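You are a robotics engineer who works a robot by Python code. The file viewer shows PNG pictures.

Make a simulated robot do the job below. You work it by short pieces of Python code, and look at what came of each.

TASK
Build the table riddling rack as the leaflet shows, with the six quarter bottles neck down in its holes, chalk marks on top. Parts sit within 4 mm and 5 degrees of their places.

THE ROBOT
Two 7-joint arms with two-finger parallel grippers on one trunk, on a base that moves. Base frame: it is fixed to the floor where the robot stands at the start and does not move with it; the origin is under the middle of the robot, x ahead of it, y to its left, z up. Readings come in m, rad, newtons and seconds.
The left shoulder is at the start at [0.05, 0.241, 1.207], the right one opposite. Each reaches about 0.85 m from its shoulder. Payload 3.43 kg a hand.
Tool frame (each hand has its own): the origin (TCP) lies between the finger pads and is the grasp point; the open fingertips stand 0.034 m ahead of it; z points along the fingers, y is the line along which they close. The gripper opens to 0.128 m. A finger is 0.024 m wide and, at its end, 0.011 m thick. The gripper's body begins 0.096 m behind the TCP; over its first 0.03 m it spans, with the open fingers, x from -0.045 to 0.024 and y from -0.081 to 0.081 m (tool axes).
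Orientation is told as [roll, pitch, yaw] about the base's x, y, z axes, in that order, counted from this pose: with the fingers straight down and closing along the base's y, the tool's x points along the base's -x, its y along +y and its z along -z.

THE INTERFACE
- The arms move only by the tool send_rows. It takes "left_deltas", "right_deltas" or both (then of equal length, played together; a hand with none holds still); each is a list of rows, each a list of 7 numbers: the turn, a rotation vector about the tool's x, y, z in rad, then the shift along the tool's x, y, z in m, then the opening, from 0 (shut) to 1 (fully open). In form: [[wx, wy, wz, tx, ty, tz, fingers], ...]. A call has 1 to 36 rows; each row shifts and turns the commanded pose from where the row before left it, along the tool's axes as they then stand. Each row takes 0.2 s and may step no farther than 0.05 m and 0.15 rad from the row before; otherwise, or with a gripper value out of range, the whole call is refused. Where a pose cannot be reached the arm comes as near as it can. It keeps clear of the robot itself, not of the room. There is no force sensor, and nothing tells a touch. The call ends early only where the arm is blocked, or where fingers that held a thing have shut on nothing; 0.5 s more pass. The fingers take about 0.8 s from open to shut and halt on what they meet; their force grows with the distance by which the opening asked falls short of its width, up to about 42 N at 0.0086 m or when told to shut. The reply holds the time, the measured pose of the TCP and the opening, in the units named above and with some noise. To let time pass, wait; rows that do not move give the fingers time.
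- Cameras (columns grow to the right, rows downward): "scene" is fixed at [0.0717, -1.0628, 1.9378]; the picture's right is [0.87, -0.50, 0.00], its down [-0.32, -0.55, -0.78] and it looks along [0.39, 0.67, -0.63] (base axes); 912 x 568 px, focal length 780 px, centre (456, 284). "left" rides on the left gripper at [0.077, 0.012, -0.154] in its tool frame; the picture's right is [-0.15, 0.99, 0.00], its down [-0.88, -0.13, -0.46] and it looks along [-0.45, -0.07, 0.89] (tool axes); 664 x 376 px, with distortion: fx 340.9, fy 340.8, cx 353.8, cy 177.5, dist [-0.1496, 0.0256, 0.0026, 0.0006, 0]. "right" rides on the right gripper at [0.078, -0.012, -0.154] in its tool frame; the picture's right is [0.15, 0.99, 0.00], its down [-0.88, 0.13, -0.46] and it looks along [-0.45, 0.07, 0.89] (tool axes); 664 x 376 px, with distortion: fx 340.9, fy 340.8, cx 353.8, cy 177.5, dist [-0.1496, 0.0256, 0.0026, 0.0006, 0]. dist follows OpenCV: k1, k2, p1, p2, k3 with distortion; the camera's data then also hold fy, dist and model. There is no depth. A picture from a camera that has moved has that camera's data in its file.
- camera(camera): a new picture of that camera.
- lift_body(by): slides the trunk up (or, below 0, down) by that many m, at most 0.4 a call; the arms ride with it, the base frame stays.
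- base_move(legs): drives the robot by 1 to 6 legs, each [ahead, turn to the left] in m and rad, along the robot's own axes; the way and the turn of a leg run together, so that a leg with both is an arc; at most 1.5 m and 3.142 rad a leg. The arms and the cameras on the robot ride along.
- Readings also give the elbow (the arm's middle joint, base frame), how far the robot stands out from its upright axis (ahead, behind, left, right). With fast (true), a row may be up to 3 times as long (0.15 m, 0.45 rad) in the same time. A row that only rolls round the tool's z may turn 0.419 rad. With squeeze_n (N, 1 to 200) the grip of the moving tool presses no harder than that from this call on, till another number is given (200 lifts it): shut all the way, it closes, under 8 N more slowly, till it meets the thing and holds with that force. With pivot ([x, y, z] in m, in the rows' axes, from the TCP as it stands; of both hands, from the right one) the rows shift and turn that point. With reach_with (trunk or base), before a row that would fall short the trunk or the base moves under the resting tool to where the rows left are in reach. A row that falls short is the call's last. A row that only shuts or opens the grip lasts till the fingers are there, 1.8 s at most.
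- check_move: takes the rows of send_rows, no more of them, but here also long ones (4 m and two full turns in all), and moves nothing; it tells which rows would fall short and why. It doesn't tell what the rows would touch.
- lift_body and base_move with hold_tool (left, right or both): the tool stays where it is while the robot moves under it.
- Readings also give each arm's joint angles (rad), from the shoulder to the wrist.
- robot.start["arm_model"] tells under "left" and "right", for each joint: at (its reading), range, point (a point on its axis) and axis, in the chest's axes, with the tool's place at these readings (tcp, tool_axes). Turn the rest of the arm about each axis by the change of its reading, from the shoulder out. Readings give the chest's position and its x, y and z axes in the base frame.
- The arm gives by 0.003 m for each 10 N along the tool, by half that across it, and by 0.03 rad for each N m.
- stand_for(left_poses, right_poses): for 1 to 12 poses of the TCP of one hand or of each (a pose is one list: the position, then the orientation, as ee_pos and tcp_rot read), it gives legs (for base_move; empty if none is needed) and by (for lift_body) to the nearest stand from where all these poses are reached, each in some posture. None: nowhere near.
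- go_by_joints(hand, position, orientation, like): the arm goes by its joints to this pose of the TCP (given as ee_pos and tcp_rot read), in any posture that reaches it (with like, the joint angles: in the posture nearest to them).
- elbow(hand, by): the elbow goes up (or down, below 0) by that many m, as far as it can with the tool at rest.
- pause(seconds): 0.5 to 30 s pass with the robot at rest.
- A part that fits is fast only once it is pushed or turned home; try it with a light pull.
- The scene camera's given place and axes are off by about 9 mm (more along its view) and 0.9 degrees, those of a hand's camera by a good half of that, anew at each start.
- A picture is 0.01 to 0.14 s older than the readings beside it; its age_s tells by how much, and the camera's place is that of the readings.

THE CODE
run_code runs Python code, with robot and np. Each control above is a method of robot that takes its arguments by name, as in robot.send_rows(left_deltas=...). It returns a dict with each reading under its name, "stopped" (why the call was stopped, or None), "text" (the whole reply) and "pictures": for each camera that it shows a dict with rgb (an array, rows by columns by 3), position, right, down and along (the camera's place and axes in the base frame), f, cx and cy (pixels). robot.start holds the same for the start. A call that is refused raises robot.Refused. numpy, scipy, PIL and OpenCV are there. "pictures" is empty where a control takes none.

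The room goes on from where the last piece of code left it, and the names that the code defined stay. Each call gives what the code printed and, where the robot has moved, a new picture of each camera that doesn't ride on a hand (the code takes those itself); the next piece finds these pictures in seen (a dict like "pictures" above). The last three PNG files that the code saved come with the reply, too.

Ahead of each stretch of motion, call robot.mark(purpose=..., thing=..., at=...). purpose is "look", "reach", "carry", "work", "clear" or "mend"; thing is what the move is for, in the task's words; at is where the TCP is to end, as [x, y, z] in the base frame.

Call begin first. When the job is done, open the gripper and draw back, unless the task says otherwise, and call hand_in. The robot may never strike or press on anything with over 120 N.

Request:
begin()

```text
The code runs in /workdir/runs/start0.
clock: 0.0
left_ee_pos: [0.3824, 0.2191, 1.0638]
left_tcp_rot: [-0.001, 0.001, 0.002]
left_grip_width: 0.128
left_joint angles: [1.71, 0.941, -1.412, 2.07, 1.777, -1.766, 1.159]
left_elbow: [0.2458, 0.4776, 1.237]
right_ee_pos: [0.4326, -0.081, 1.0664]
right_tcp_rot: [0.001, -0.001, 0.0]
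right_grip_width: 0.128
right_joint angles: [1.6, 0.436, -1.307, 1.731, -1.499, 1.84, -1.833]
right_elbow: [0.3393, -0.357, 1.22]
trunk travel left (down, up): [-0.378, 0.023]
robot x, y, heading: [-0.0008, 0.0019, -0.0]
stands out: [0.478, 0.28, 0.542, 0.418]
chest position: [-0.0007, -0.0002, 1.207]
chest axes: [[1.0, 0.0, 0.0], [0.0, 1.0, 0.0], [0.0, 0.0, 1.0]]
at 0 s; pictures: scene
```

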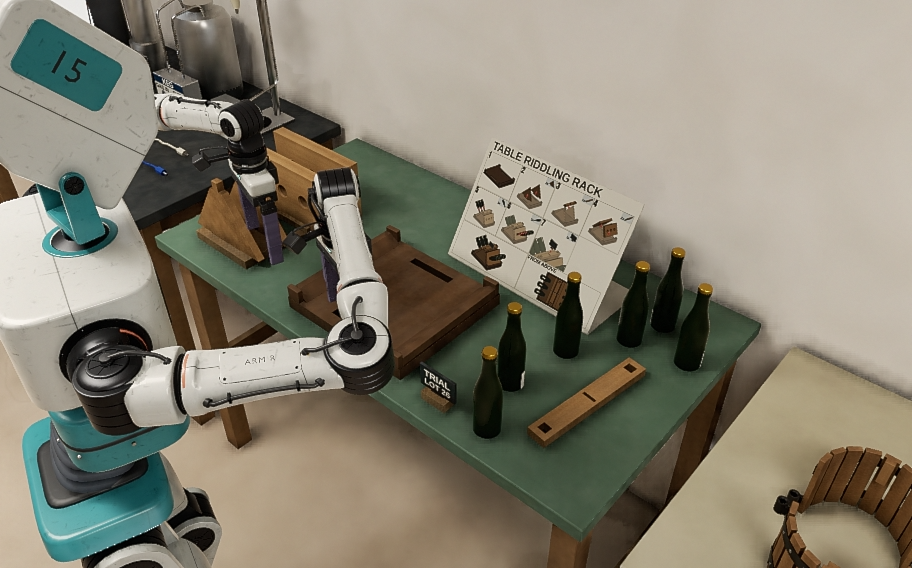

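```python
from PIL import Image
import cv2, json
print(robot.start.keys())
print(robot.start['text'])
print(json.dumps(robot.start['arm_model'], default=lambda o: np.array(o).tolist()))
def snap(c):
    r=robot.camera(camera=c)
    p=r['pictures'][c]
    return p
def save(p,name,scale=1,crop=None):
    a=p['rgb'] if isinstance(p,dict) else p
    a=np.asarray(a).astype(np.uint8)
    if crop: a=a[crop[1]:crop[3],crop[0]:crop[2]]
    if scale!=1: a=cv2.resize(a,None,fx=scale,fy=scale,interpolation=cv2.INTER_CUBIC)
    Image.fromarray(a).save(name)
S0=snap('scene');L0=snap('left');R0=snap('right')
print({k:v for k,v in L0.items() if k!='rgb'})
print({k:v for k,v in S0.items() if k!='rgb'})
save(S0,'s.png',5,(440,130,660,340));save(L0,'l.png',2);save(R0,'r.png',2)
```

```text
dict_keys(['stopped', 'text', 'clock', 'left_ee_pos', 'left_tcp_rot', 'left_grip_width', 'left_joint angles', 'left_elbow', 'right_ee_pos', 'right_tcp_rot', 'right_grip_width', 'right_joint angles', 'right_elbow', 'trunk travel left (down, up)', 'robot x, y, heading', 'stands out', 'chest position', 'chest axes', 'pictures', 'arm_model'])
clock: 0.0
left_ee_pos: [0.3824, 0.2191, 1.0638]
left_tcp_rot: [-0.001, 0.001, 0.002]
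left_grip_width: 0.128
left_joint angles: [1.71, 0.941, -1.412, 2.07, 1.777, -1.766, 1.159]
left_elbow: [0.2458, 0.4776, 1.237]
right_ee_pos: [0.4326, -0.081, 1.0664]
right_tcp_rot: [0.001, -0.001, 0.0]
right_grip_width: 0.128
right_joint angles: [1.6, 0.436, -1.307, 1.731, -1.499, 1.84, -1.833]
right_elbow: [0.3393, -0.357, 1.22]
trunk travel left (down, up): [-0.378, 0.023]
robot x, y, heading: [-0.0008, 0.0019, -0.0]
stands out: [0.478, 0.28, 0.542, 0.418]
chest position: [-0.0007, -0.0002, 1.207]
chest axes: [[1.0, 0.0, 0.0], [0.0, 1.0, 0.0], [0.0, 0.0, 1.0]]
{"left": {"at": [1.7099, 0.94021, -1.41197, 2.07014, 1.7764, -1.76697, 1.15855], "range": [[-1.15192, 2.96706], [-0.40143, 2.56563], [-2.56563, 2.56563], [0.03491, 2.51327], [-2.86234, 2.86234], [-2.00713, 2.00713], [-3.00197, 3.00197]], "point": [[0.05, 0.1767, 0.0], [0.05, 0.2411, 0.0], [0.1043, 0.3163, 0.0076], [0.2464, 0.4799, 0.0307], [0.3018, 0.4023, 0.0534], [0.3823, 0.2191, 0.0933], [0.3823, 0.2191, 0.0383]], "axis": [[0.0, -1.0, 0.0], [-0.1386, 0.0, 0.9903], [-0.5839, -0.8077, -0.0817], [0.2635, -0.0933, -0.9601], [-0.3944, 0.8979, -0.1955], [-0.9156, -0.4021, 0.0005], [0.0003, 0.0007, 1.0]], "slides": [false, false, false, false, false, false, false], "tcp": [0.3822, 0.219, -0.1427], "tool_axes": [[-1.0, -0.0015, 0.0003], [-0.0015, 1.0, -0.0007], [-0.0003, -0.0007, -1.0]]}, "right": {"at": [1.59977, 0.43616, -1.30638, 1.73154, -1.49837, 1.8394, -1.83277], "range": [[-1.15192, 2.96706], [-0.40143, 2.56563], [-2.56563, 2.56563], [0.03491, 2.51327], [-2.86234, 2.86234], [-2.00713, 2.00713], [-3.00197, 3.00197]], "point": [[0.05, -0.1768, 0.0], [0.05, -0.2412, 0.0], [0.1343, -0.2804, 0.0024], [0.3389, -0.3546, 0.0136], [0.382, -0.2708, 0.0405], [0.433, -0.0808, 0.0946], [0.433, -0.0808, 0.0396]], "axis": [[0.0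, -1.0, 0.0], [0.029, 0.0, -0.9996], [0.906, -0.4225, 0.0263], [-0.1383, -0.2368, 0.9617], [0.2499, 0.9312, 0.2653], [-0.9658, 0.2591, 0.0001], [-0.0001, -0.0001, -1.0]], "slides": [false, false, false, false, false, false, false], "tcp": [0.433, -0.0808, -0.1414], "tool_axes": [[-1.0, 0.0001, 0.0001], [0.0001, 1.0, -0.0001], [-0.0001, -0.0001, -1.0]]}}
{'position': array([0.3046, 0.2307, 1.2197]), 'right': array([1.449e-01, 9.894e-01, 2.000e-04]), 'down': array([ 0.8812, -0.1292,  0.455 ]), 'along': array([ 0.4502, -0.0657, -0.8905]), 'f': 340.9, 'cx': 353.8, 'cy': 177.5, 'fy': 340.8, 'dist': array([-0.1496,  0.0256,  0.0026,  0.0006,  0.    ]), 'model': 'radial', 'age_s': 0.108}
{'position': array([ 0.0717, -1.0628,  1.9378]), 'right': array([ 0.8655, -0.5009,  0.    ]), 'down': array([-0.3157, -0.5455, -0.7764]), 'along': array([ 0.3889,  0.6719, -0.6303]), 'f': 780.3, 'cx': 456.0, 'cy': 284.0, 'age_s': 0.115}
at 0 s; pictures: s.png, l.png, r.png
```

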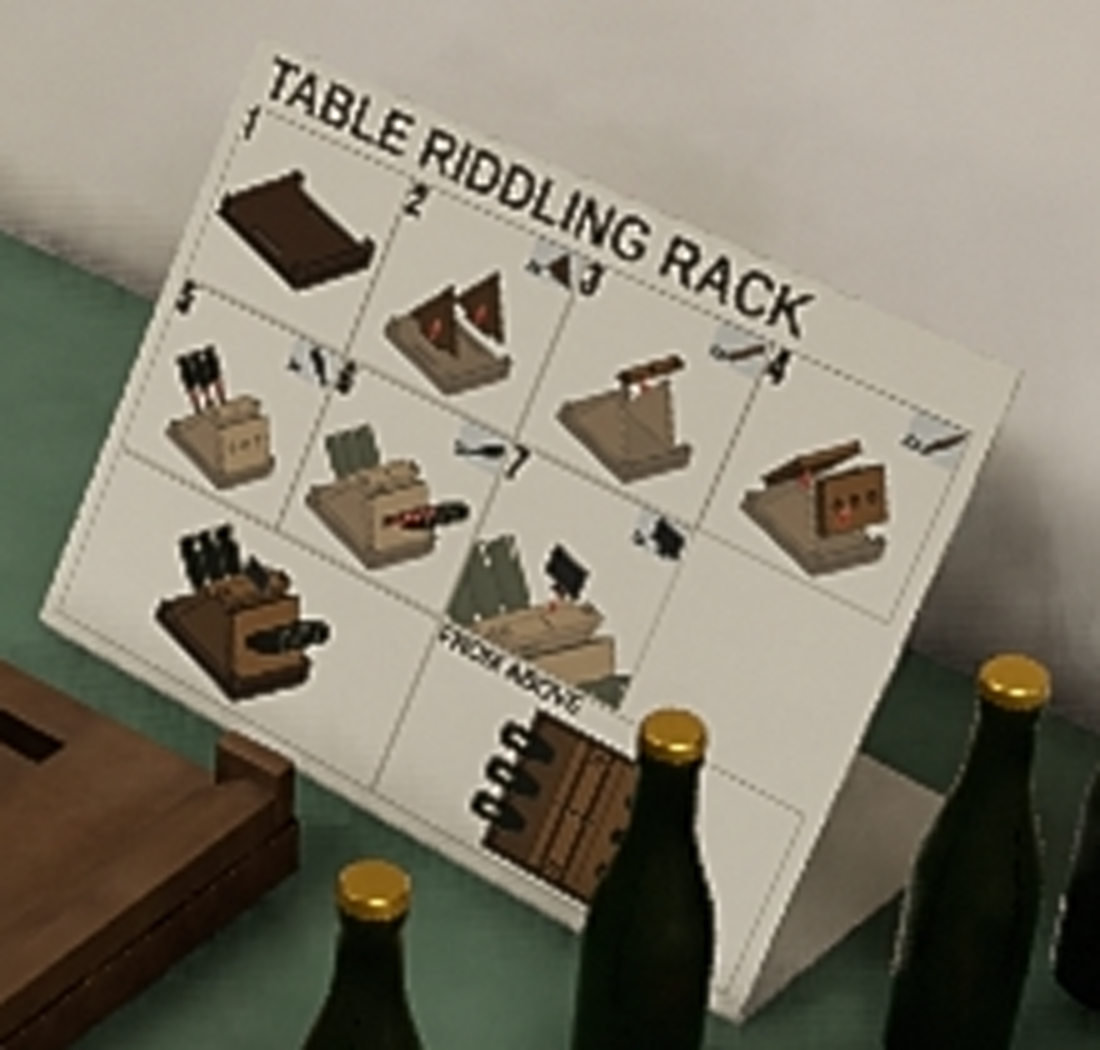

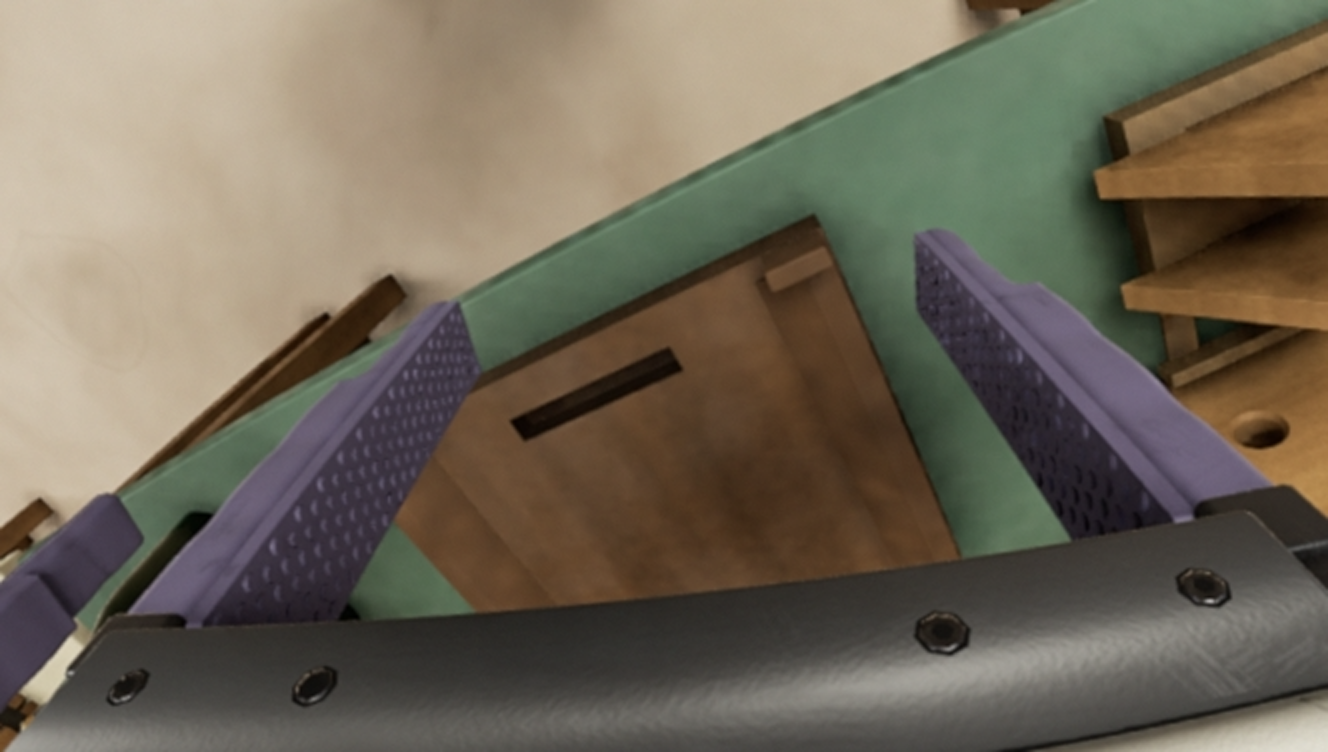

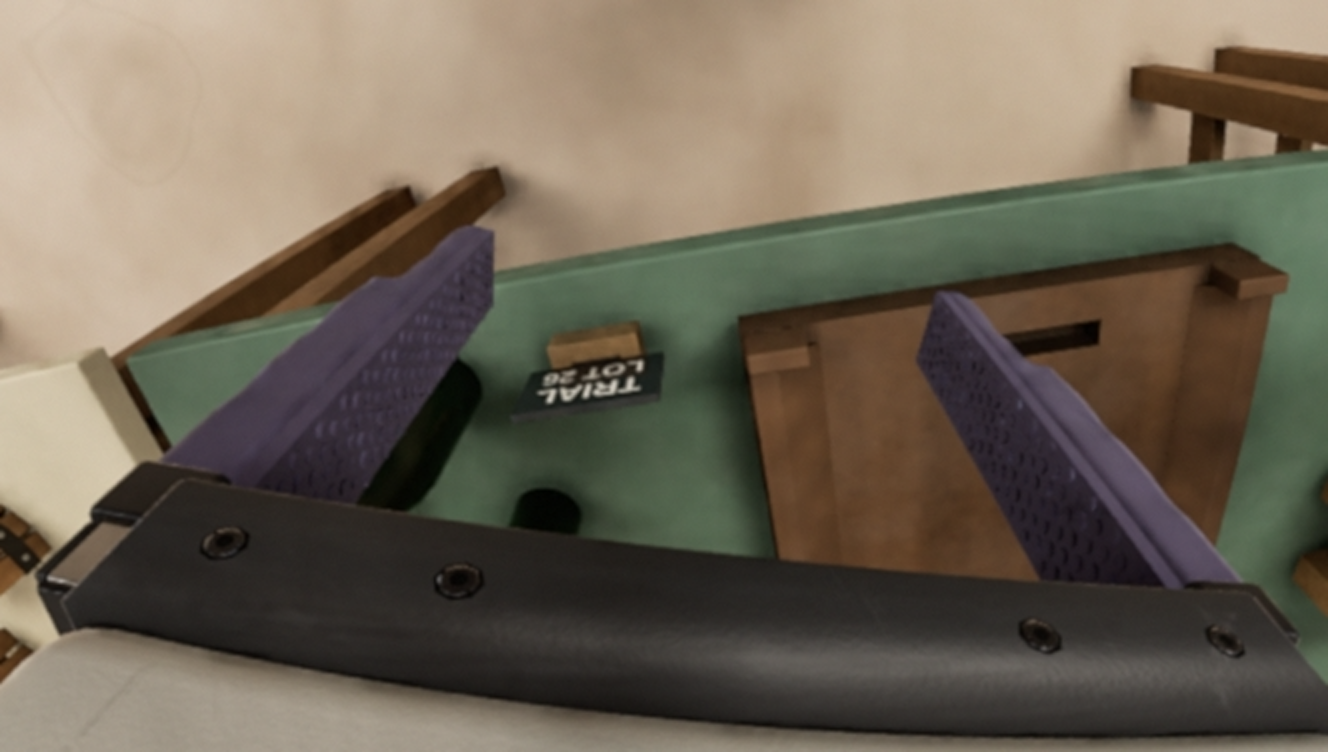

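```python
def avg(c,n=8):
    ps=[snap(c) for _ in range(n)]
    p=dict(ps[-1]); p['rgb']=np.mean([q['rgb'].astype(float) for q in ps],0).round().astype(np.uint8)
    for k in ['position','right','down','along']:
        p[k]=np.mean([q[k] for q in ps],0)
    return p
S0=avg('scene',10)
save(S0,'s1.png',5,(150,100,390,300))
save(S0,'s2.png',5,(270,210,520,420))
save(S0,'s3.png',4,(440,230,740,460))
```

```text
at 0 s; pictures: s1.png, s2.png, s3.png
```

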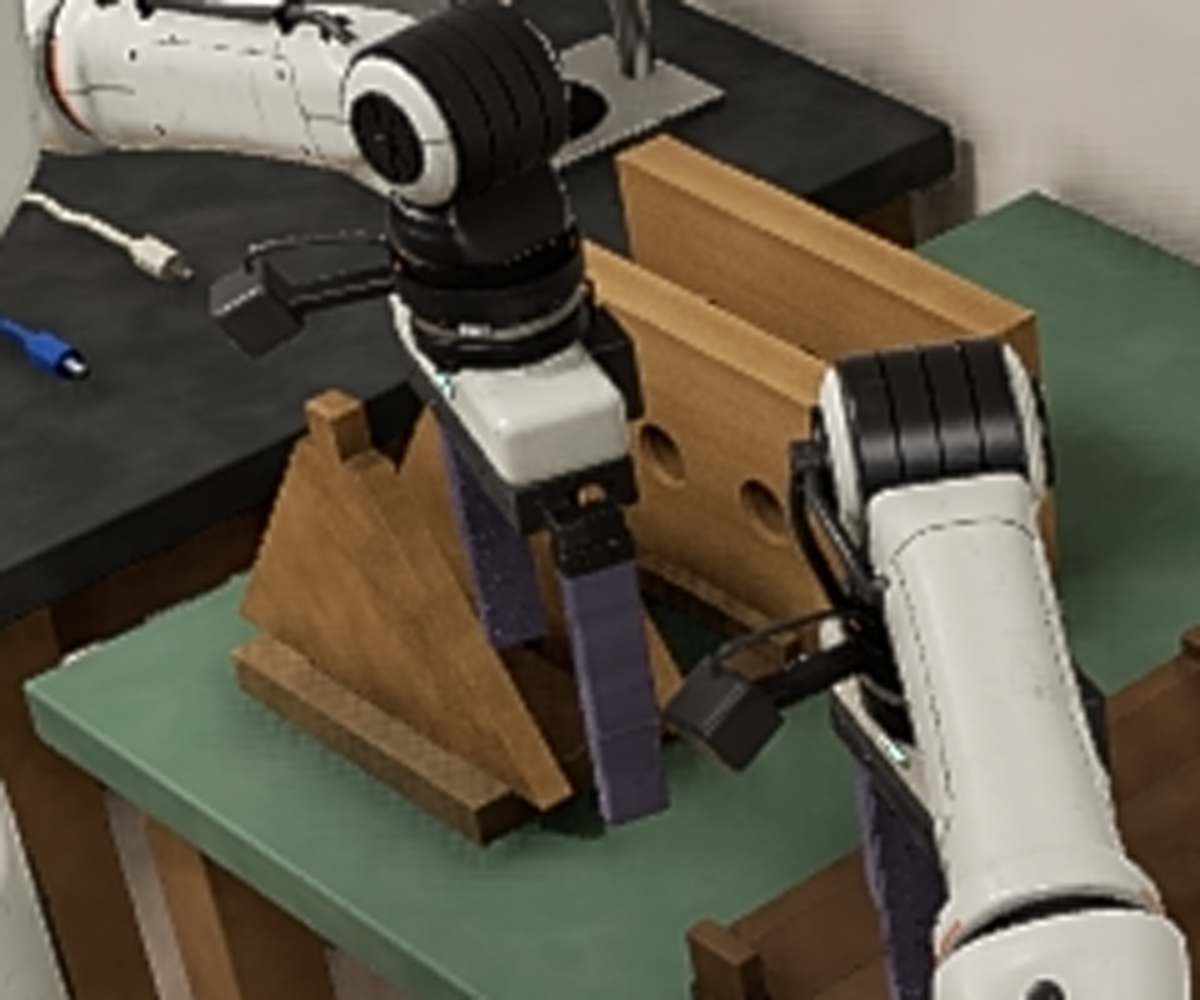

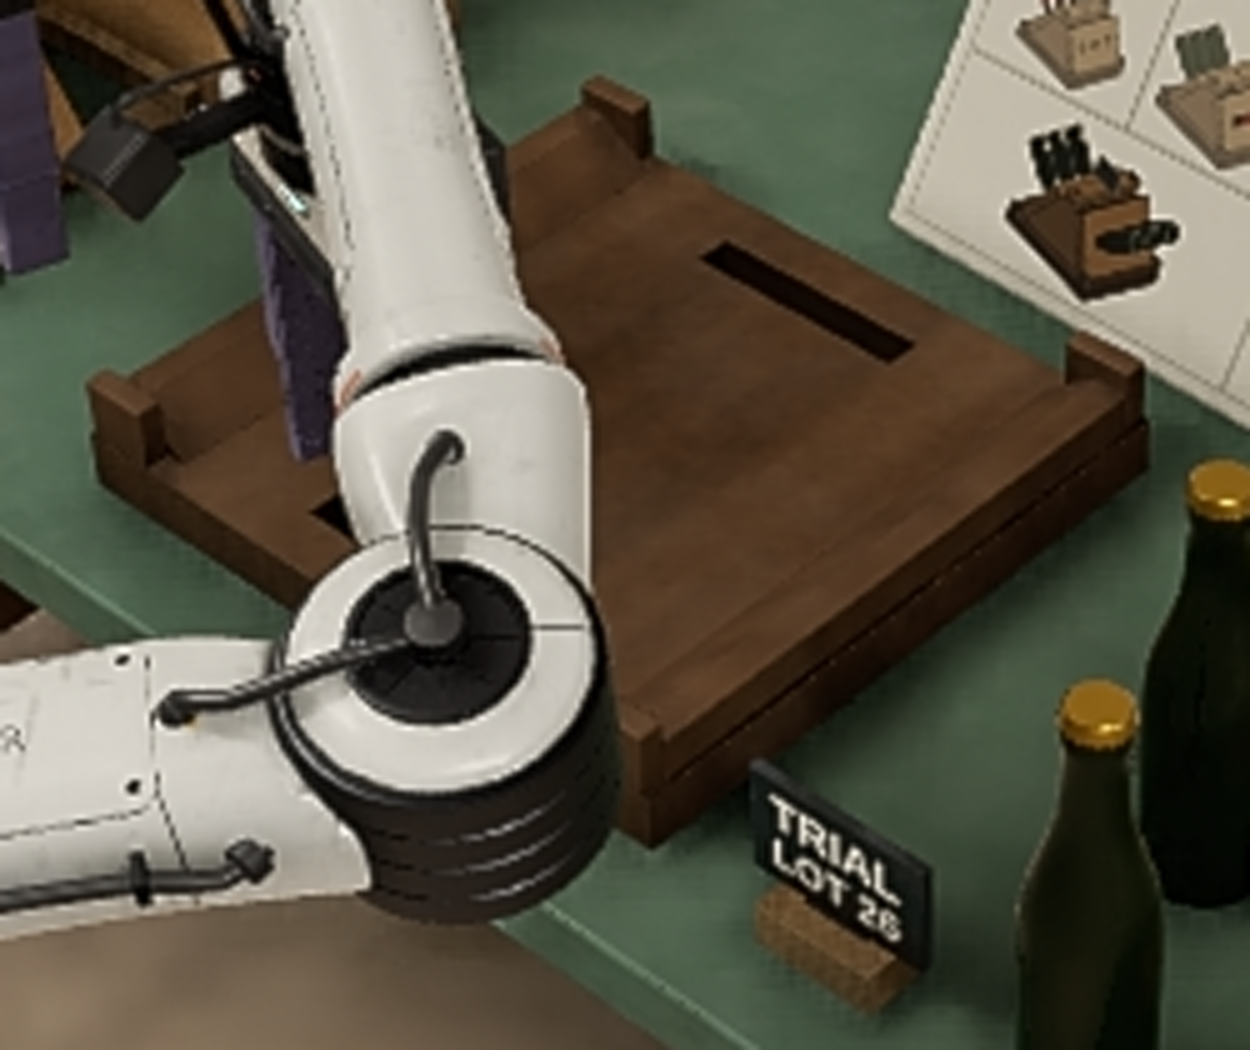

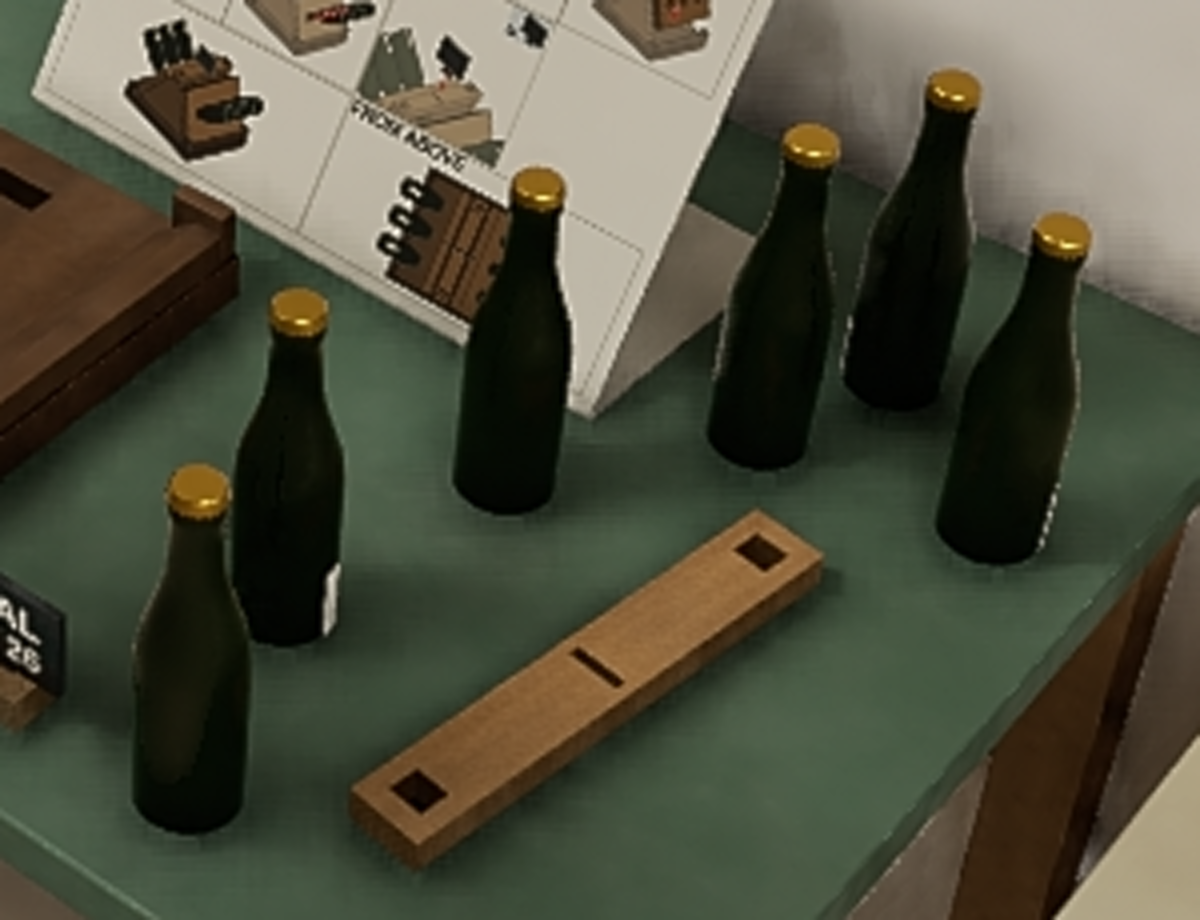

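```python
lib = r'''
import numpy as np, cv2, pickle
from PIL import Image
from scipy.spatial.transform import Rotation as Rot, Slerp
from scipy.optimize import least_squares
np.set_printoptions(precision=4,suppress=True,linewidth=150)
def unit(v):
    v=np.asarray(v,float); return v/np.linalg.norm(v)
def camR(p):
    M=np.stack([p['right'],p['down'],p['along']],1)
    u,s,vt=np.linalg.svd(M); return u@vt
def camK(p):
    return np.array([[p['f'],0,p['cx']],[0,p.get('fy',p['f']),p['cy']],[0,0,1.]]), np.array(p.get('dist',np.zeros(5)),float)
def proj(p,X):
    X=np.asarray(X,float); one=X.ndim==1; X=X.reshape(-1,3)
    c=(X-p['position'])@camR(p); K,D=camK(p)
    x=c[:,0]/c[:,2]; y=c[:,1]/c[:,2]; r2=x*x+y*y
    k=1+D[0]*r2+D[1]*r2*r2
    xd=x*k+2*D[2]*x*y+D[3]*(r2+2*x*x); yd=y*k+D[2]*(r2+2*y*y)+2*D[3]*x*y
    uv=np.stack([K[0,0]*xd+K[0,2],K[1,1]*yd+K[1,2]],1)
    return uv[0] if one else uv
def ray(p,uv):
    K,D=camK(p)
    n=cv2.undistortPointsIter(np.array(uv,float).reshape(1,1,2),K,D,None,None,(3,100,1e-9)).ravel()
    return unit(camR(p)@np.array([n[0],n[1],1.]))
def onz(p,uv,z):
    d=ray(p,uv); return p['position']+d*(z-p['position'][2])/d[2]
def onplane(p,uv,p0,n):
    d=ray(p,uv); n=np.asarray(n,float); return p['position']+d*np.dot(np.asarray(p0)-p['position'],n)/np.dot(d,n)
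def tri(*obs):
    A=np.zeros((3,3));b=np.zeros(3)
    for p,uv in obs:
        d=ray(p,uv); M=np.eye(3)-np.outer(d,d); A+=M; b+=M@p['position']
    X=np.linalg.solve(A,b)
    return X,np.array([np.linalg.norm(proj(p,X)-uv) for p,uv in obs])
RD=np.diag([-1.,1,-1])
def rpy2R(r): return Rot.from_euler('xyz',r).as_matrix()@RD
def R2rpy(R): return Rot.from_matrix(R@RD).as_euler('xyz')
def Rx(d): return Rot.from_euler('x',d,degrees=True).as_matrix()
def Ry(d): return Rot.from_euler('y',d,degrees=True).as_matrix()
def Rz(d): return Rot.from_euler('z',d,degrees=True).as_matrix()
def frame(z,x):
    z=unit(z); x=np.asarray(x,float); x=unit(x-z*(x@z)); return np.stack([x,np.cross(z,x),z],1)
'''
open('lib.py','w').write(lib); exec(lib)
L0=avg('left');R0=avg('right')
# base near-left post top corners, slot
print('slot corner', tri((L0,(670/2,347/2)),(R0,(1100/2,319/2))))
print('slot corner', tri((L0,(683/2,370/2)),(R0,(1099/2,344/2))))
print('post', tri((L0,(833/2,266/2)),(R0,(1286/2,291/2)),(S0,(270+107/5,210+371/5))))
print('base bottom', tri((L0,(814/2,214/2)),(R0,(1231/2,243/2)),(S0,(270+98/5,210+478/5))))
print('base bottom r', tri((R0,(738/2,317/2)),(S0,(270+652/5,210+848/5))))
print('table corner', tri((R0,(131/2,358/2)),(S0,(581,532))))
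src=np.float32([[440+257/5,130+42/5],[440+1020/5,130+372/5],[440+735/5,130+1020/5],[440+42/5,130+620/5]])
dst=np.float32([[0,0],[1400,0],[1400,1000],[0,1000]])
H=cv2.getPerspectiveTransform(src-0.5,dst)
save(cv2.warpPerspective(S0['rgb'],H,(1400,1000),flags=cv2.INTER_LANCZOS4),'leaf.png')
```

```text
slot corner (array([0.4854, 0.1807, 0.843 ]), array([0.5829, 0.5639]))
slot corner (array([0.5018, 0.1862, 0.8444]), array([0.5296, 0.5114]))
post (array([0.4351, 0.2823, 0.8589]), array([5.4964, 6.9826, 5.5348]))
base bottom (array([0.4231, 0.2824, 0.7986]), array([3.9042, 5.6763, 4.6308]))
base bottom r (array([ 0.5367, -0.0426,  0.7856]), array([4.4854, 3.0706]))
table corner (array([ 0.6356, -0.5143,  0.7911]), array([3.0527, 2.9151]))
at 0 s; pictures: leaf.png
```

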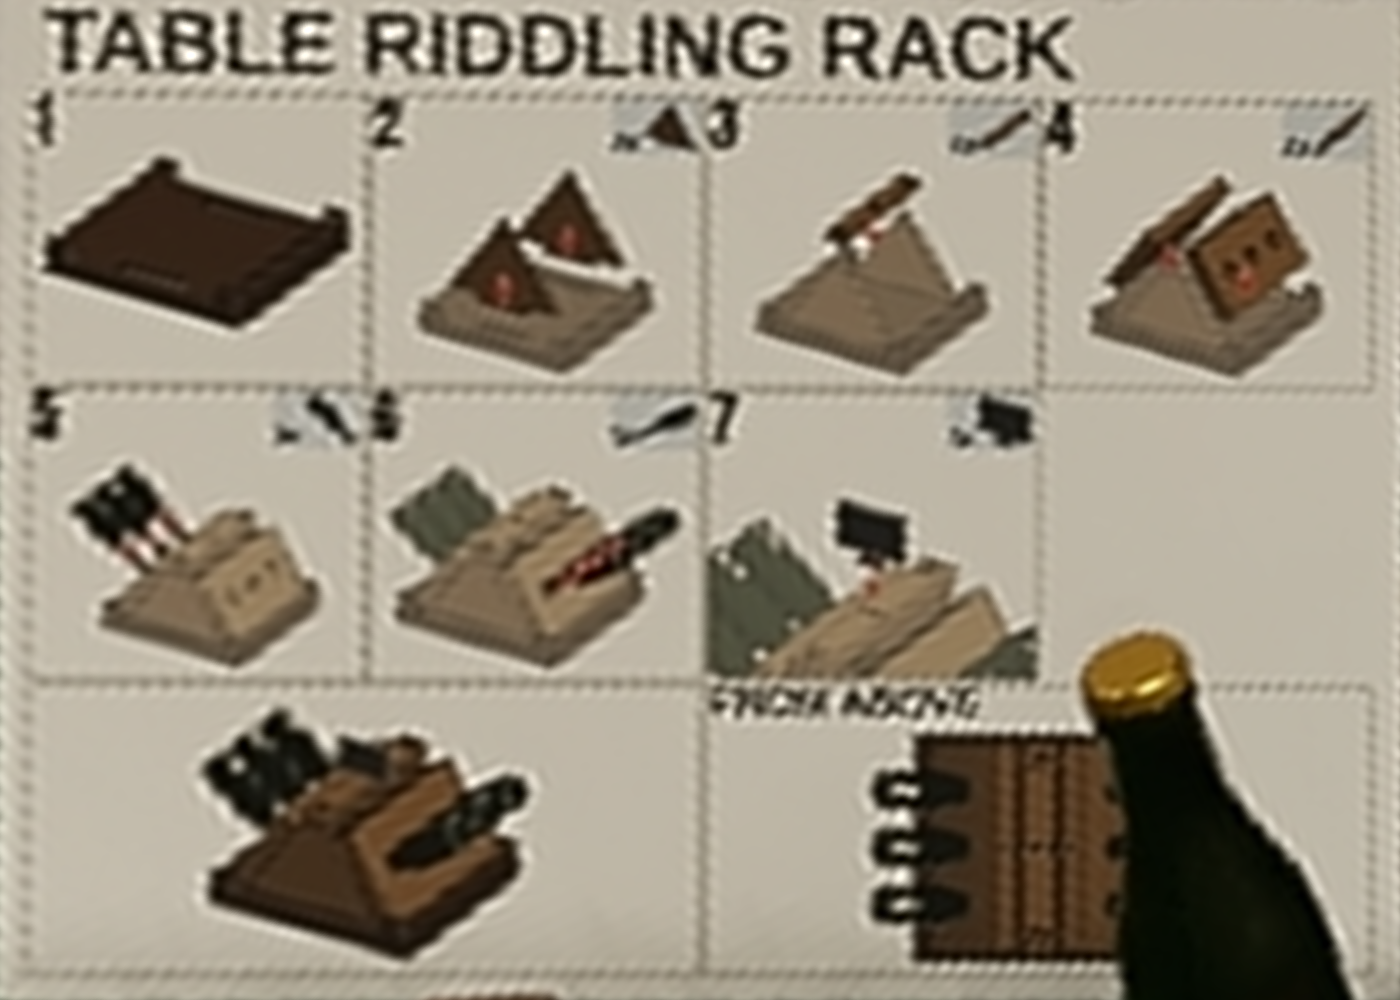

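```python
zt=0.80
pts={'tabNL':(155.5,237.5),'tabNR':(581,532),'tabFR':(761,324),'tabFL':(357,138),
'baseNL':(270+98/5,210+478/5),'baseNR':(270+652/5,210+848/5),'baseFR':(270+1150/5,210+465/5),
'leafL':(440+42/5,130+630/5),'leafR':(440+740/5,130+1025/5),
'gstandNR':(150+483/5,100+845/5),'gstandNL':(150+238/5,100+690/5),
'slate':(270+875/5,210+1015/5),
'ridge1':(440+420/4,230+868/4),'ridge2':(440+822/4,230+580/4),'ridge3':(440+352/4,230+818/4)}
for k,v in pts.items(): print(k,onz(S0,v,zt))
bot={'b1':((198,485),(188,795)),'b2':((299,307),(282,610)),'b3':((538,185),(503,478)),'b4':((812,140),(758,433)),'b5':((953,87),(892,375)),'b6':((1063,231),(988,527))}
for k,(t,b) in bot.items():
    B=onz(S0,(440+b[0]/4,230+b[1]/4),zt)
    zs=np.arange(.9,1.1,.001); e=[np.linalg.norm(onz(S0,(440+t[0]/4,230+t[1]/4),z)[:2]-B[:2]) for z in zs]
    print(k,B,zs[np.argmin(e)],min(e))
def ortho(p,z,x0,x1,y0,y1,res=0.001):
    xs=np.arange(x1,x0,-res); ys=np.arange(y1,y0,-res)
    X,Y=np.meshgrid(xs,ys,indexing='ij')
    uv=proj(p,np.stack([X.ravel(),Y.ravel(),np.full(X.size,z)],1)).reshape(*X.shape,2).astype(np.float32)
    return cv2.remap(p['rgb'],uv[...,0]-0.5,uv[...,1]-0.5,cv2.INTER_CUBIC)
save(ortho(S0,0.8,0.2,1.3,-0.7,1.0,0.00125),'o.png')
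```

```text
tabNL [0.2167 0.6854 0.8   ]
tabNR [ 0.6259 -0.5201  0.8   ]
tabFR [ 1.279  -0.3018  0.8   ]
tabFL [0.865 0.902 0.8  ]
baseNL [0.4131 0.2703 0.8   ]
baseNR [ 0.5243 -0.0577  0.8   ]
baseFR [0.8254 0.0421 0.8   ]
leafL [0.8117 0.2525 0.8   ]
leafR [ 0.9316 -0.1413  0.8   ]
gstandNR [0.3725 0.4475 0.8   ]
gstandNL [0.307  0.6307 0.8   ]
slate [ 0.5584 -0.1797  0.8   ]
ridge1 [ 0.6771 -0.3437  0.8   ]
ridge2 [ 0.9592 -0.2946  0.8   ]
ridge3 [ 0.6666 -0.3036  0.8   ]
b1 [ 0.6076 -0.2534  0.8   ] 1.0020000000000002 0.0007681090361238439
b2 [ 0.7115 -0.1753  0.8   ] 1.0 0.0009837274060503513
b3 [ 0.8638 -0.1537  0.8   ] 0.9960000000000001 0.00048754517908507634
b4 [ 1.0019 -0.1938  0.8   ] 0.9970000000000001 0.0009743020380309954
b5 [ 1.095  -0.1943  0.8   ] 0.9950000000000001 0.0017697833059763474
b6 [ 1.0584 -0.3082  0.8   ] 0.9970000000000001 0.0010761543714927944
at 0 s; pictures: o.png
```

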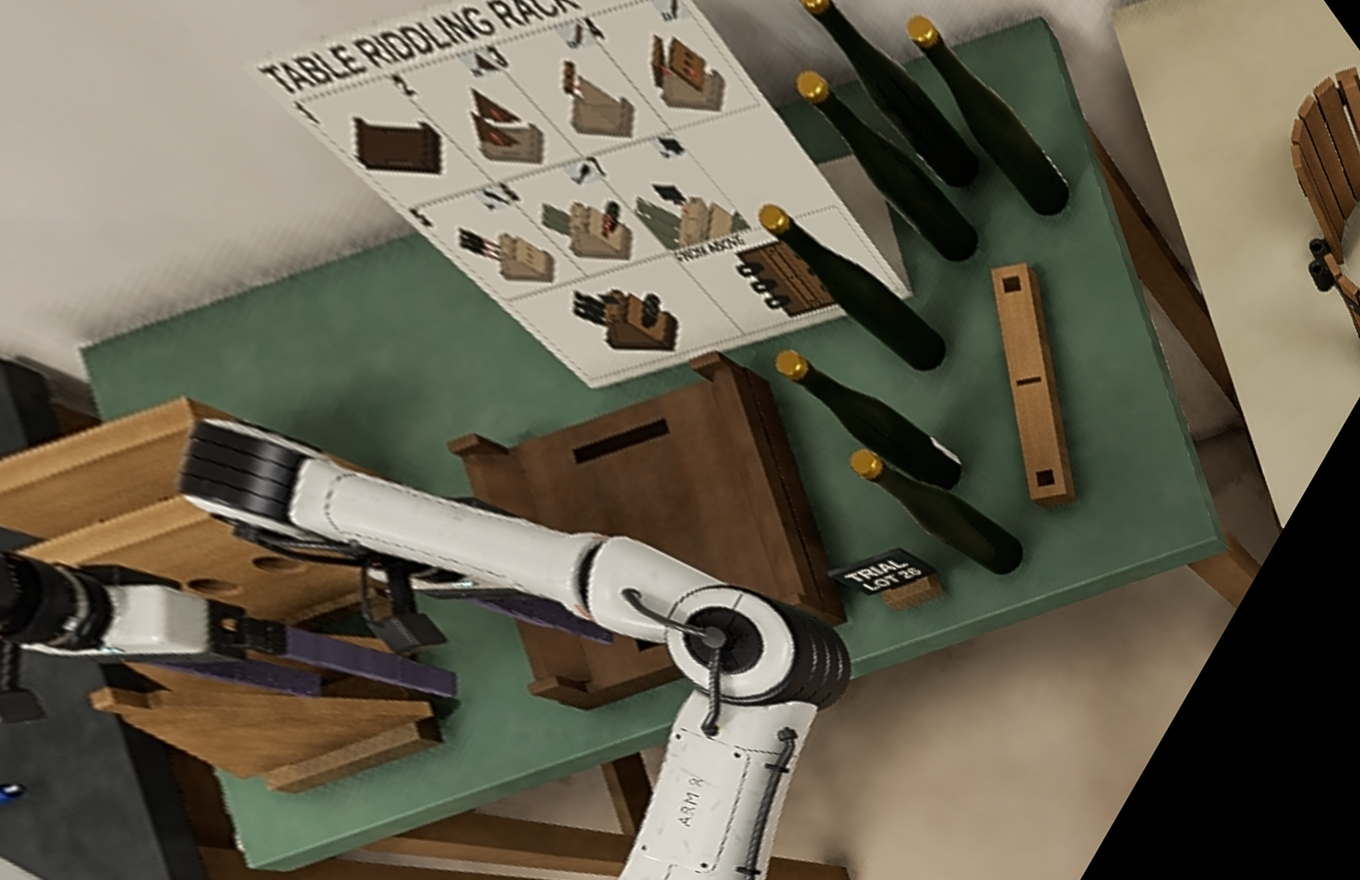

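```python
rs=[robot.camera(camera='left') for _ in range(6)]
print(rs[0]['text']); print(rs[0].keys())
for r in rs: print(r['pictures']['left']['position'],r['pictures']['left']['along'],r.get('left_ee_pos'),r.get('left_tcp_rot'))
for nm,uv,y in [('waist FR',(186,497),-0.11),('waist BR',(50,560),-0.11),('knee',(222,535),-0.05),('knee',(205,492),0.08),('chest FR',(178,345),-0.15)]:
    print(nm,onplane(S0,uv,[0,y,0],[0,1,0]))
TH=18.7; T=Rz(TH)
def W(u,v,z): return T@np.array([u,v,z])
def pose6(p,R): return list(map(float,p))+list(map(float,R2rpy(R)))
for u in [0.7,0.76,0.8,0.85,0.9,0.95,1.0]:
    try:
        r=robot.stand_for(left_poses=[pose6(W(u,0.18,1.0),T@RD)],right_poses=[pose6(W(u,-0.3,1.0),T@RD)])
        print(u,r if r is None else r['text'])
    except Exception as e: print(u,e)
save(S0,'s1.png',3,(0,280,330,568))
```

```text
taken
dict_keys(['stopped', 'text', 'taken', 'pictures'])
[0.3046 0.2307 1.2197] [ 0.4502 -0.0657 -0.8905] None None
[0.3046 0.2307 1.2197] [ 0.4502 -0.0657 -0.8905] None None
[0.3046 0.2307 1.2197] [ 0.4502 -0.0657 -0.8905] None None
[0.3046 0.2307 1.2197] [ 0.4502 -0.0657 -0.8905] None None
[0.3046 0.2307 1.2197] [ 0.4502 -0.0657 -0.8905] None None
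[0.3046 0.2307 1.2197] [ 0.4502 -0.0657 -0.8905] None None
waist FR [ 0.0761 -0.11    0.7854]
waist BR [-0.1513 -0.11    0.7721]
knee [ 0.1152 -0.05    0.5595]
knee [0.1155 0.08   0.5464]
chest FR [ 0.1348 -0.15    1.157 ]
0.7 legs: [[0.0, 0.588], [0.2704, 0.0], [0.0, -0.588]]
by: 0.0
0.76 legs: [[0.0, 0.588], [0.2704, 0.0], [0.0, -0.326]]
by: 0.0
0.8 legs: [[0.3, 0.0], [0.0, 0.262]]
by: 0.0
0.85 legs: [[0.0, 0.244], [0.3092, 0.0], [0.0, 0.017]]
by: 0.0
0.9 legs: [[0.0, 0.244], [0.3092, 0.0], [0.0, 0.017]]
by: 0.0
0.95 legs: None
by: None
1.0 legs: None
by: None
at 0 s; pictures: scene, s1.png
```

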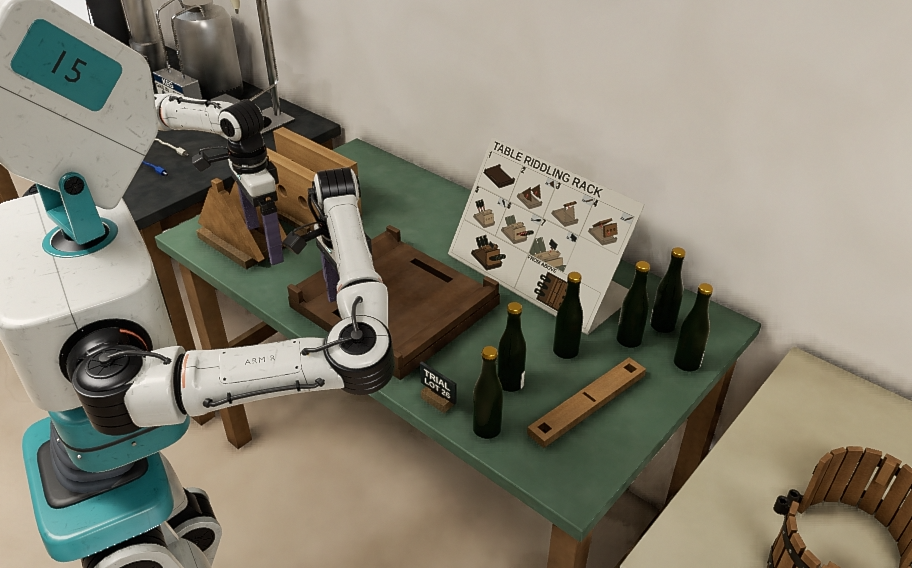

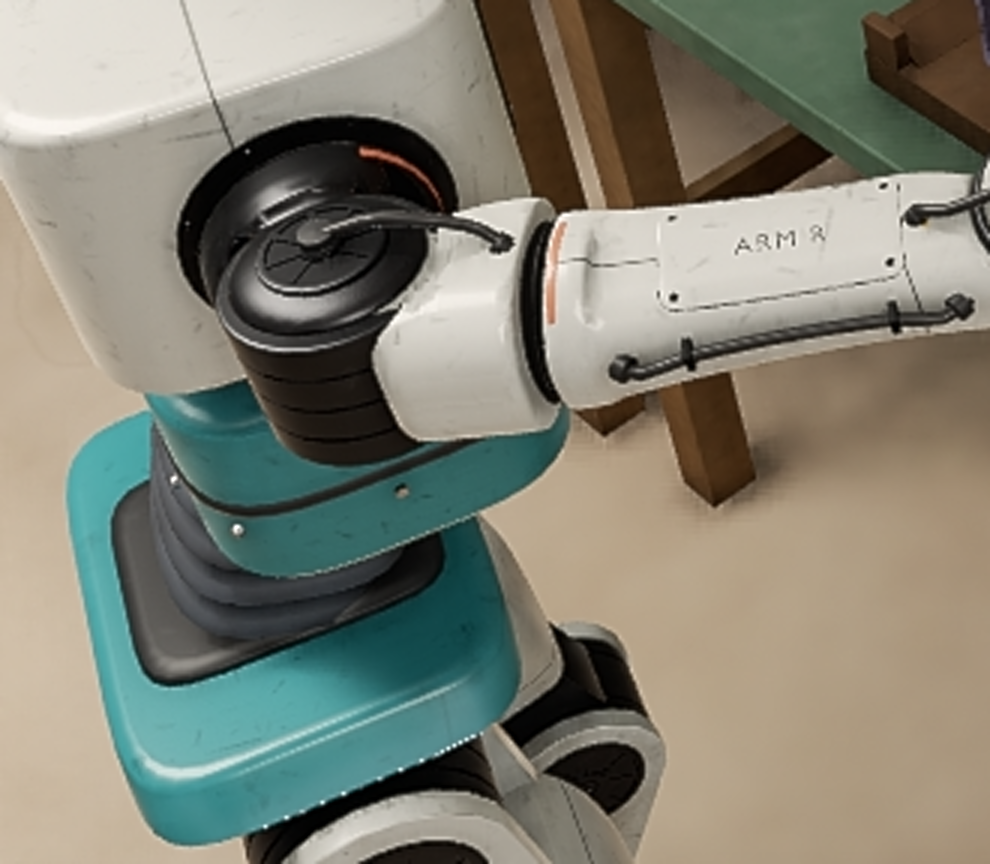

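```python
DB={'S0':S0,'L0':L0,'R0':R0}
robot.mark(purpose='reach',thing='gables of the riddling rack',at=[0.54,0.33,1.064])
last=robot.base_move(legs=[[0.25,0.0],[0.0,0.326]])
print(last['text'])
for k,c in [('S1','scene'),('L1','left'),('R1','right')]: DB[k]=avg(c,6)
save(DB['L1'],'l.png',2);save(DB['R1'],'r.png',2);save(DB['S1'],'s1.png',5,(150,100,390,300))
```

```text
clock: 3.0
left_ee_pos: [0.5402, 0.3324, 1.0631]
left_tcp_rot: [0.002, 0.001, 0.337]
left_grip_width: 0.128
left_joint angles: [1.71, 0.941, -1.41, 2.072, 1.778, -1.768, 1.161]
left_elbow: [0.3239, 0.5347, 1.2369]
right_ee_pos: [0.6874, 0.0655, 1.0652]
right_tcp_rot: [0.0, -0.001, 0.335]
right_grip_width: 0.128
right_joint angles: [1.599, 0.436, -1.307, 1.731, -1.499, 1.84, -1.833]
right_elbow: [0.6879, -0.2206, 1.2204]
trunk travel left (down, up): [-0.378, 0.023]
robot x, y, heading: [0.2509, -0.0025, 0.338]
stands out: [0.478, 0.28, 0.542, 0.418]
chest position: [0.2516, -0.0001, 1.2066]
chest axes: [[0.9444, 0.3288, -0.0001], [-0.3288, 0.9444, 0.0004], [0.0002, -0.0004, 1.0]]
at 3 s; pictures: scene, l.png, r.png, s1.png
```

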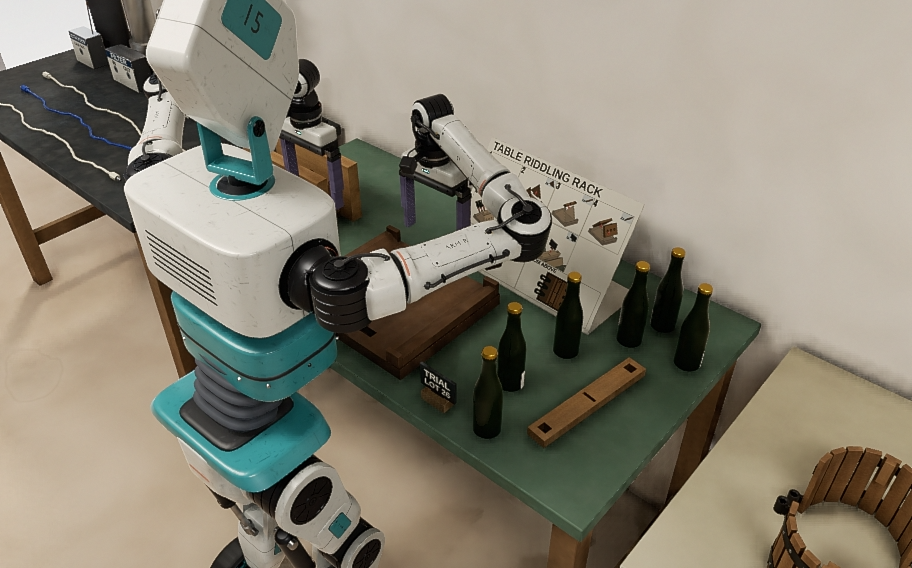

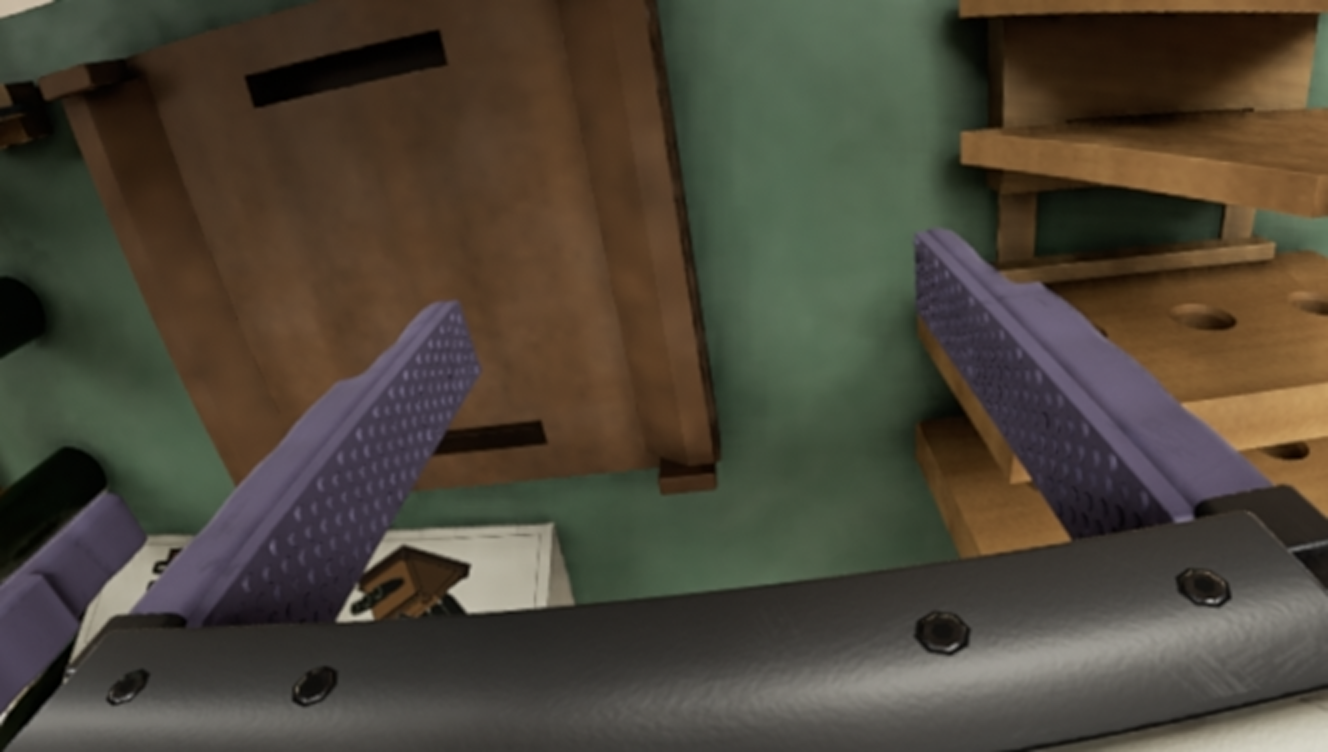

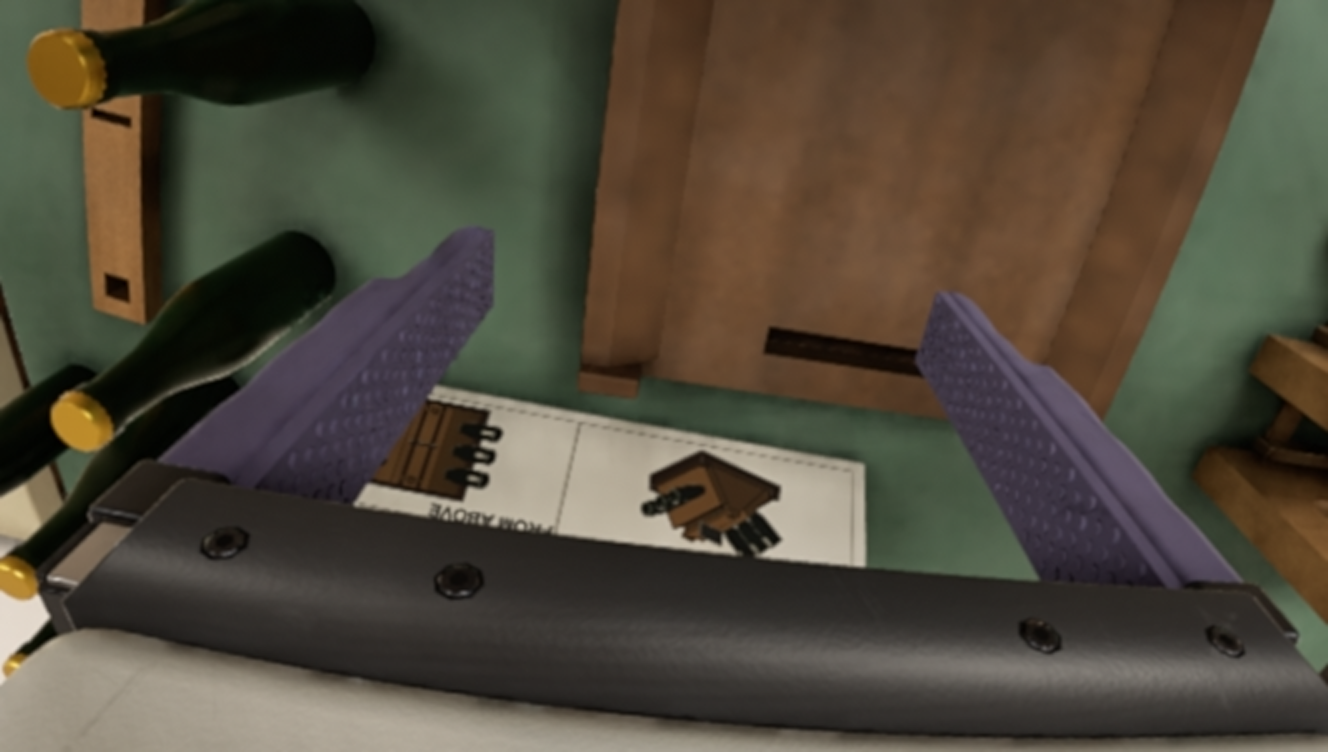

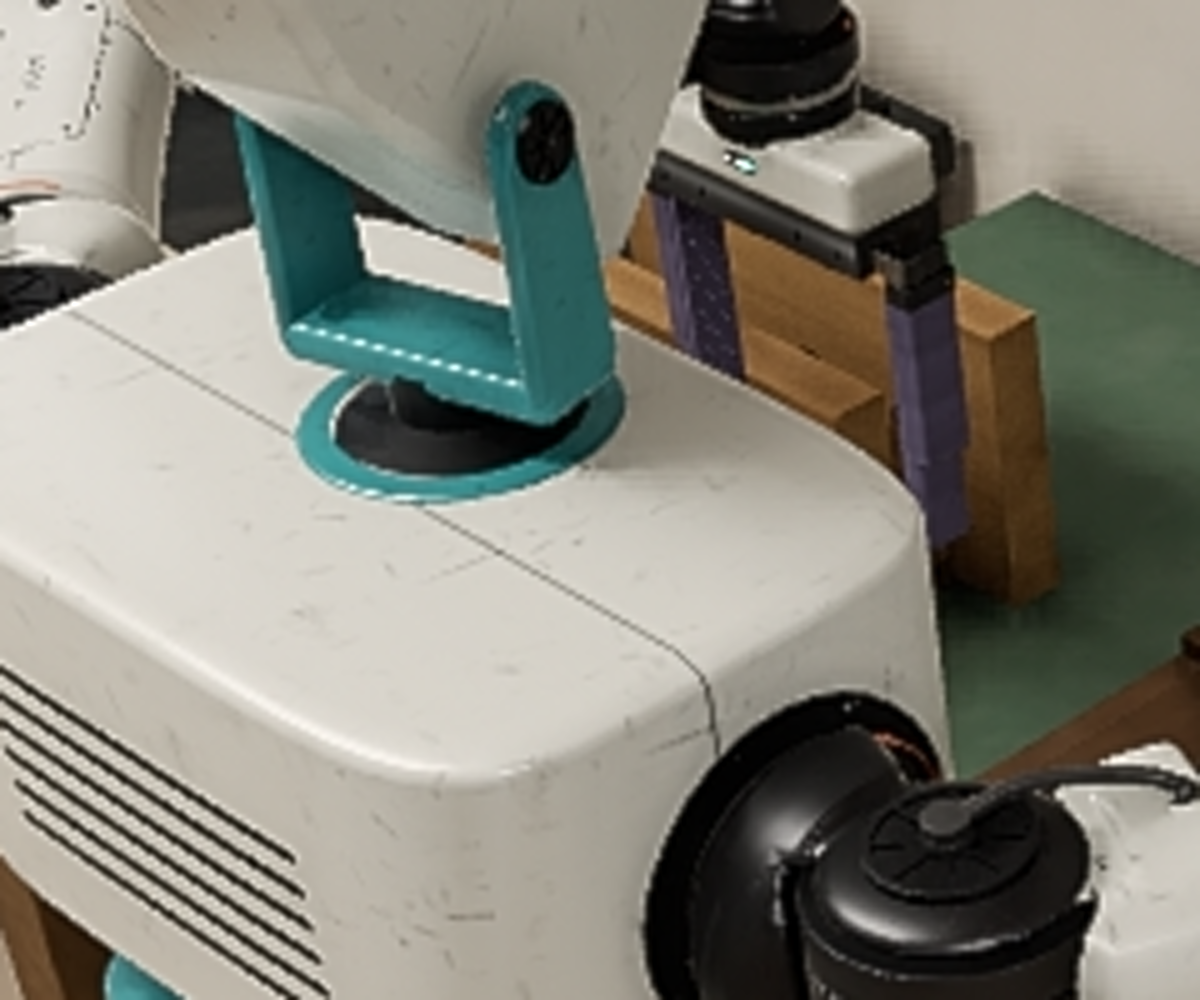

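```python
L1,R1,S1=DB['L1'],DB['R1'],DB['S1']
def U(X): return np.asarray(X)@T
for k,r in [('L0',robot.start),('R0',robot.start),('L1',last),('R1',last)]:
    h='left' if k[0]=='L' else 'right'
    R=rpy2R(r[h+'_tcp_rot']); print(k,(DB[k]['position']-r[h+'_ee_pos'])@R, Rot.from_matrix(R.T@camR(DB[k])).as_rotvec())
def t(*o):
    X,e=tri(*o); return U(X),e
print('g2 lower near',t((L0,(1122/2,283/2)),(L1,(961/2,131/2))))
print('g2 lower far',t((L0,(1123/2,308/2)),(L1,(962/2,163/2))))
print('g1 lower far',t((L0,(1101/2,198/2)),(L1,(961/2,17/2))))
print('slot n',t((L0,(670/2,347/2)),(L1,(441/2,30/2)),(R0,(1100/2,319/2))))
print('slot n',t((L0,(524/2,441/2)),(L1,(254/2,108/2))))
print('b2 cap',t((S1,(440+299/4,230+307/4)),(R1,(60/2,68/2))))
for u in [0.49,0.5,0.51]: print('g1 top',U(onplane(S0,(150+333/5,100+402/5),W(u,0,0),T[:,0])))
print('board far bottom',U(onz(S1,(150+1012/5,100+604/5),0.81)))
for u in [0.72,0.74,0.76]: print('board top',U(onplane(S1,(150+993/5,100+340/5),W(u,0,0),T[:,0])),U(onplane(S0,(150+617/5,100+158/5),W(u,0,0),T[:,0])))
save(R1['rgb'][::-1,::-1],'r.png',6,(664-440,376-290,664-170,376-170))
save(L1,'l.png',4,(430,0,664,290))
```

```text
L0 [ 0.0779  0.0116 -0.1558] [-0.351  -0.4047  1.6829]
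R0 [ 0.077  -0.0101 -0.1535] [-0.3897 -0.337   1.3963]
L1 [ 0.0788  0.0118 -0.1554] [-0.3487 -0.4085  1.6815]
R1 [ 0.0774 -0.0105 -0.1535] [-0.3891 -0.3372  1.3971]
g2 lower near (array([0.6138, 0.2891, 0.8309]), array([2.2192, 2.4751]))
g2 lower far (array([0.633 , 0.2886, 0.8293]), array([0.8482, 0.9474]))
g1 lower far (array([0.552 , 0.2892, 0.8313]), array([1.8251, 2.0196]))
slot n (array([0.519 , 0.0148, 0.8424]), array([0.3398, 2.3296, 1.6154]))
slot n (array([ 0.5379, -0.1097,  0.8387]), array([0.7289, 0.8749]))
b2 cap (array([ 0.6252, -0.3914,  0.997 ]), array([2.2302, 5.948 ]))
g1 top [0.49   0.3393 1.033 ]
g1 top [0.5    0.3572 1.0211]
g1 top [0.51   0.3752 1.0093]
board far bottom [0.7899 0.2529 0.81  ]
board top [0.72   0.1632 1.0307] [0.72   0.4325 1.0276]
board top [0.74   0.1872 1.0124] [0.74   0.4619 1.0093]
board top [0.76   0.2112 0.9941] [0.76   0.4914 0.9909]
at 3 s; pictures: r.png, l.png
```

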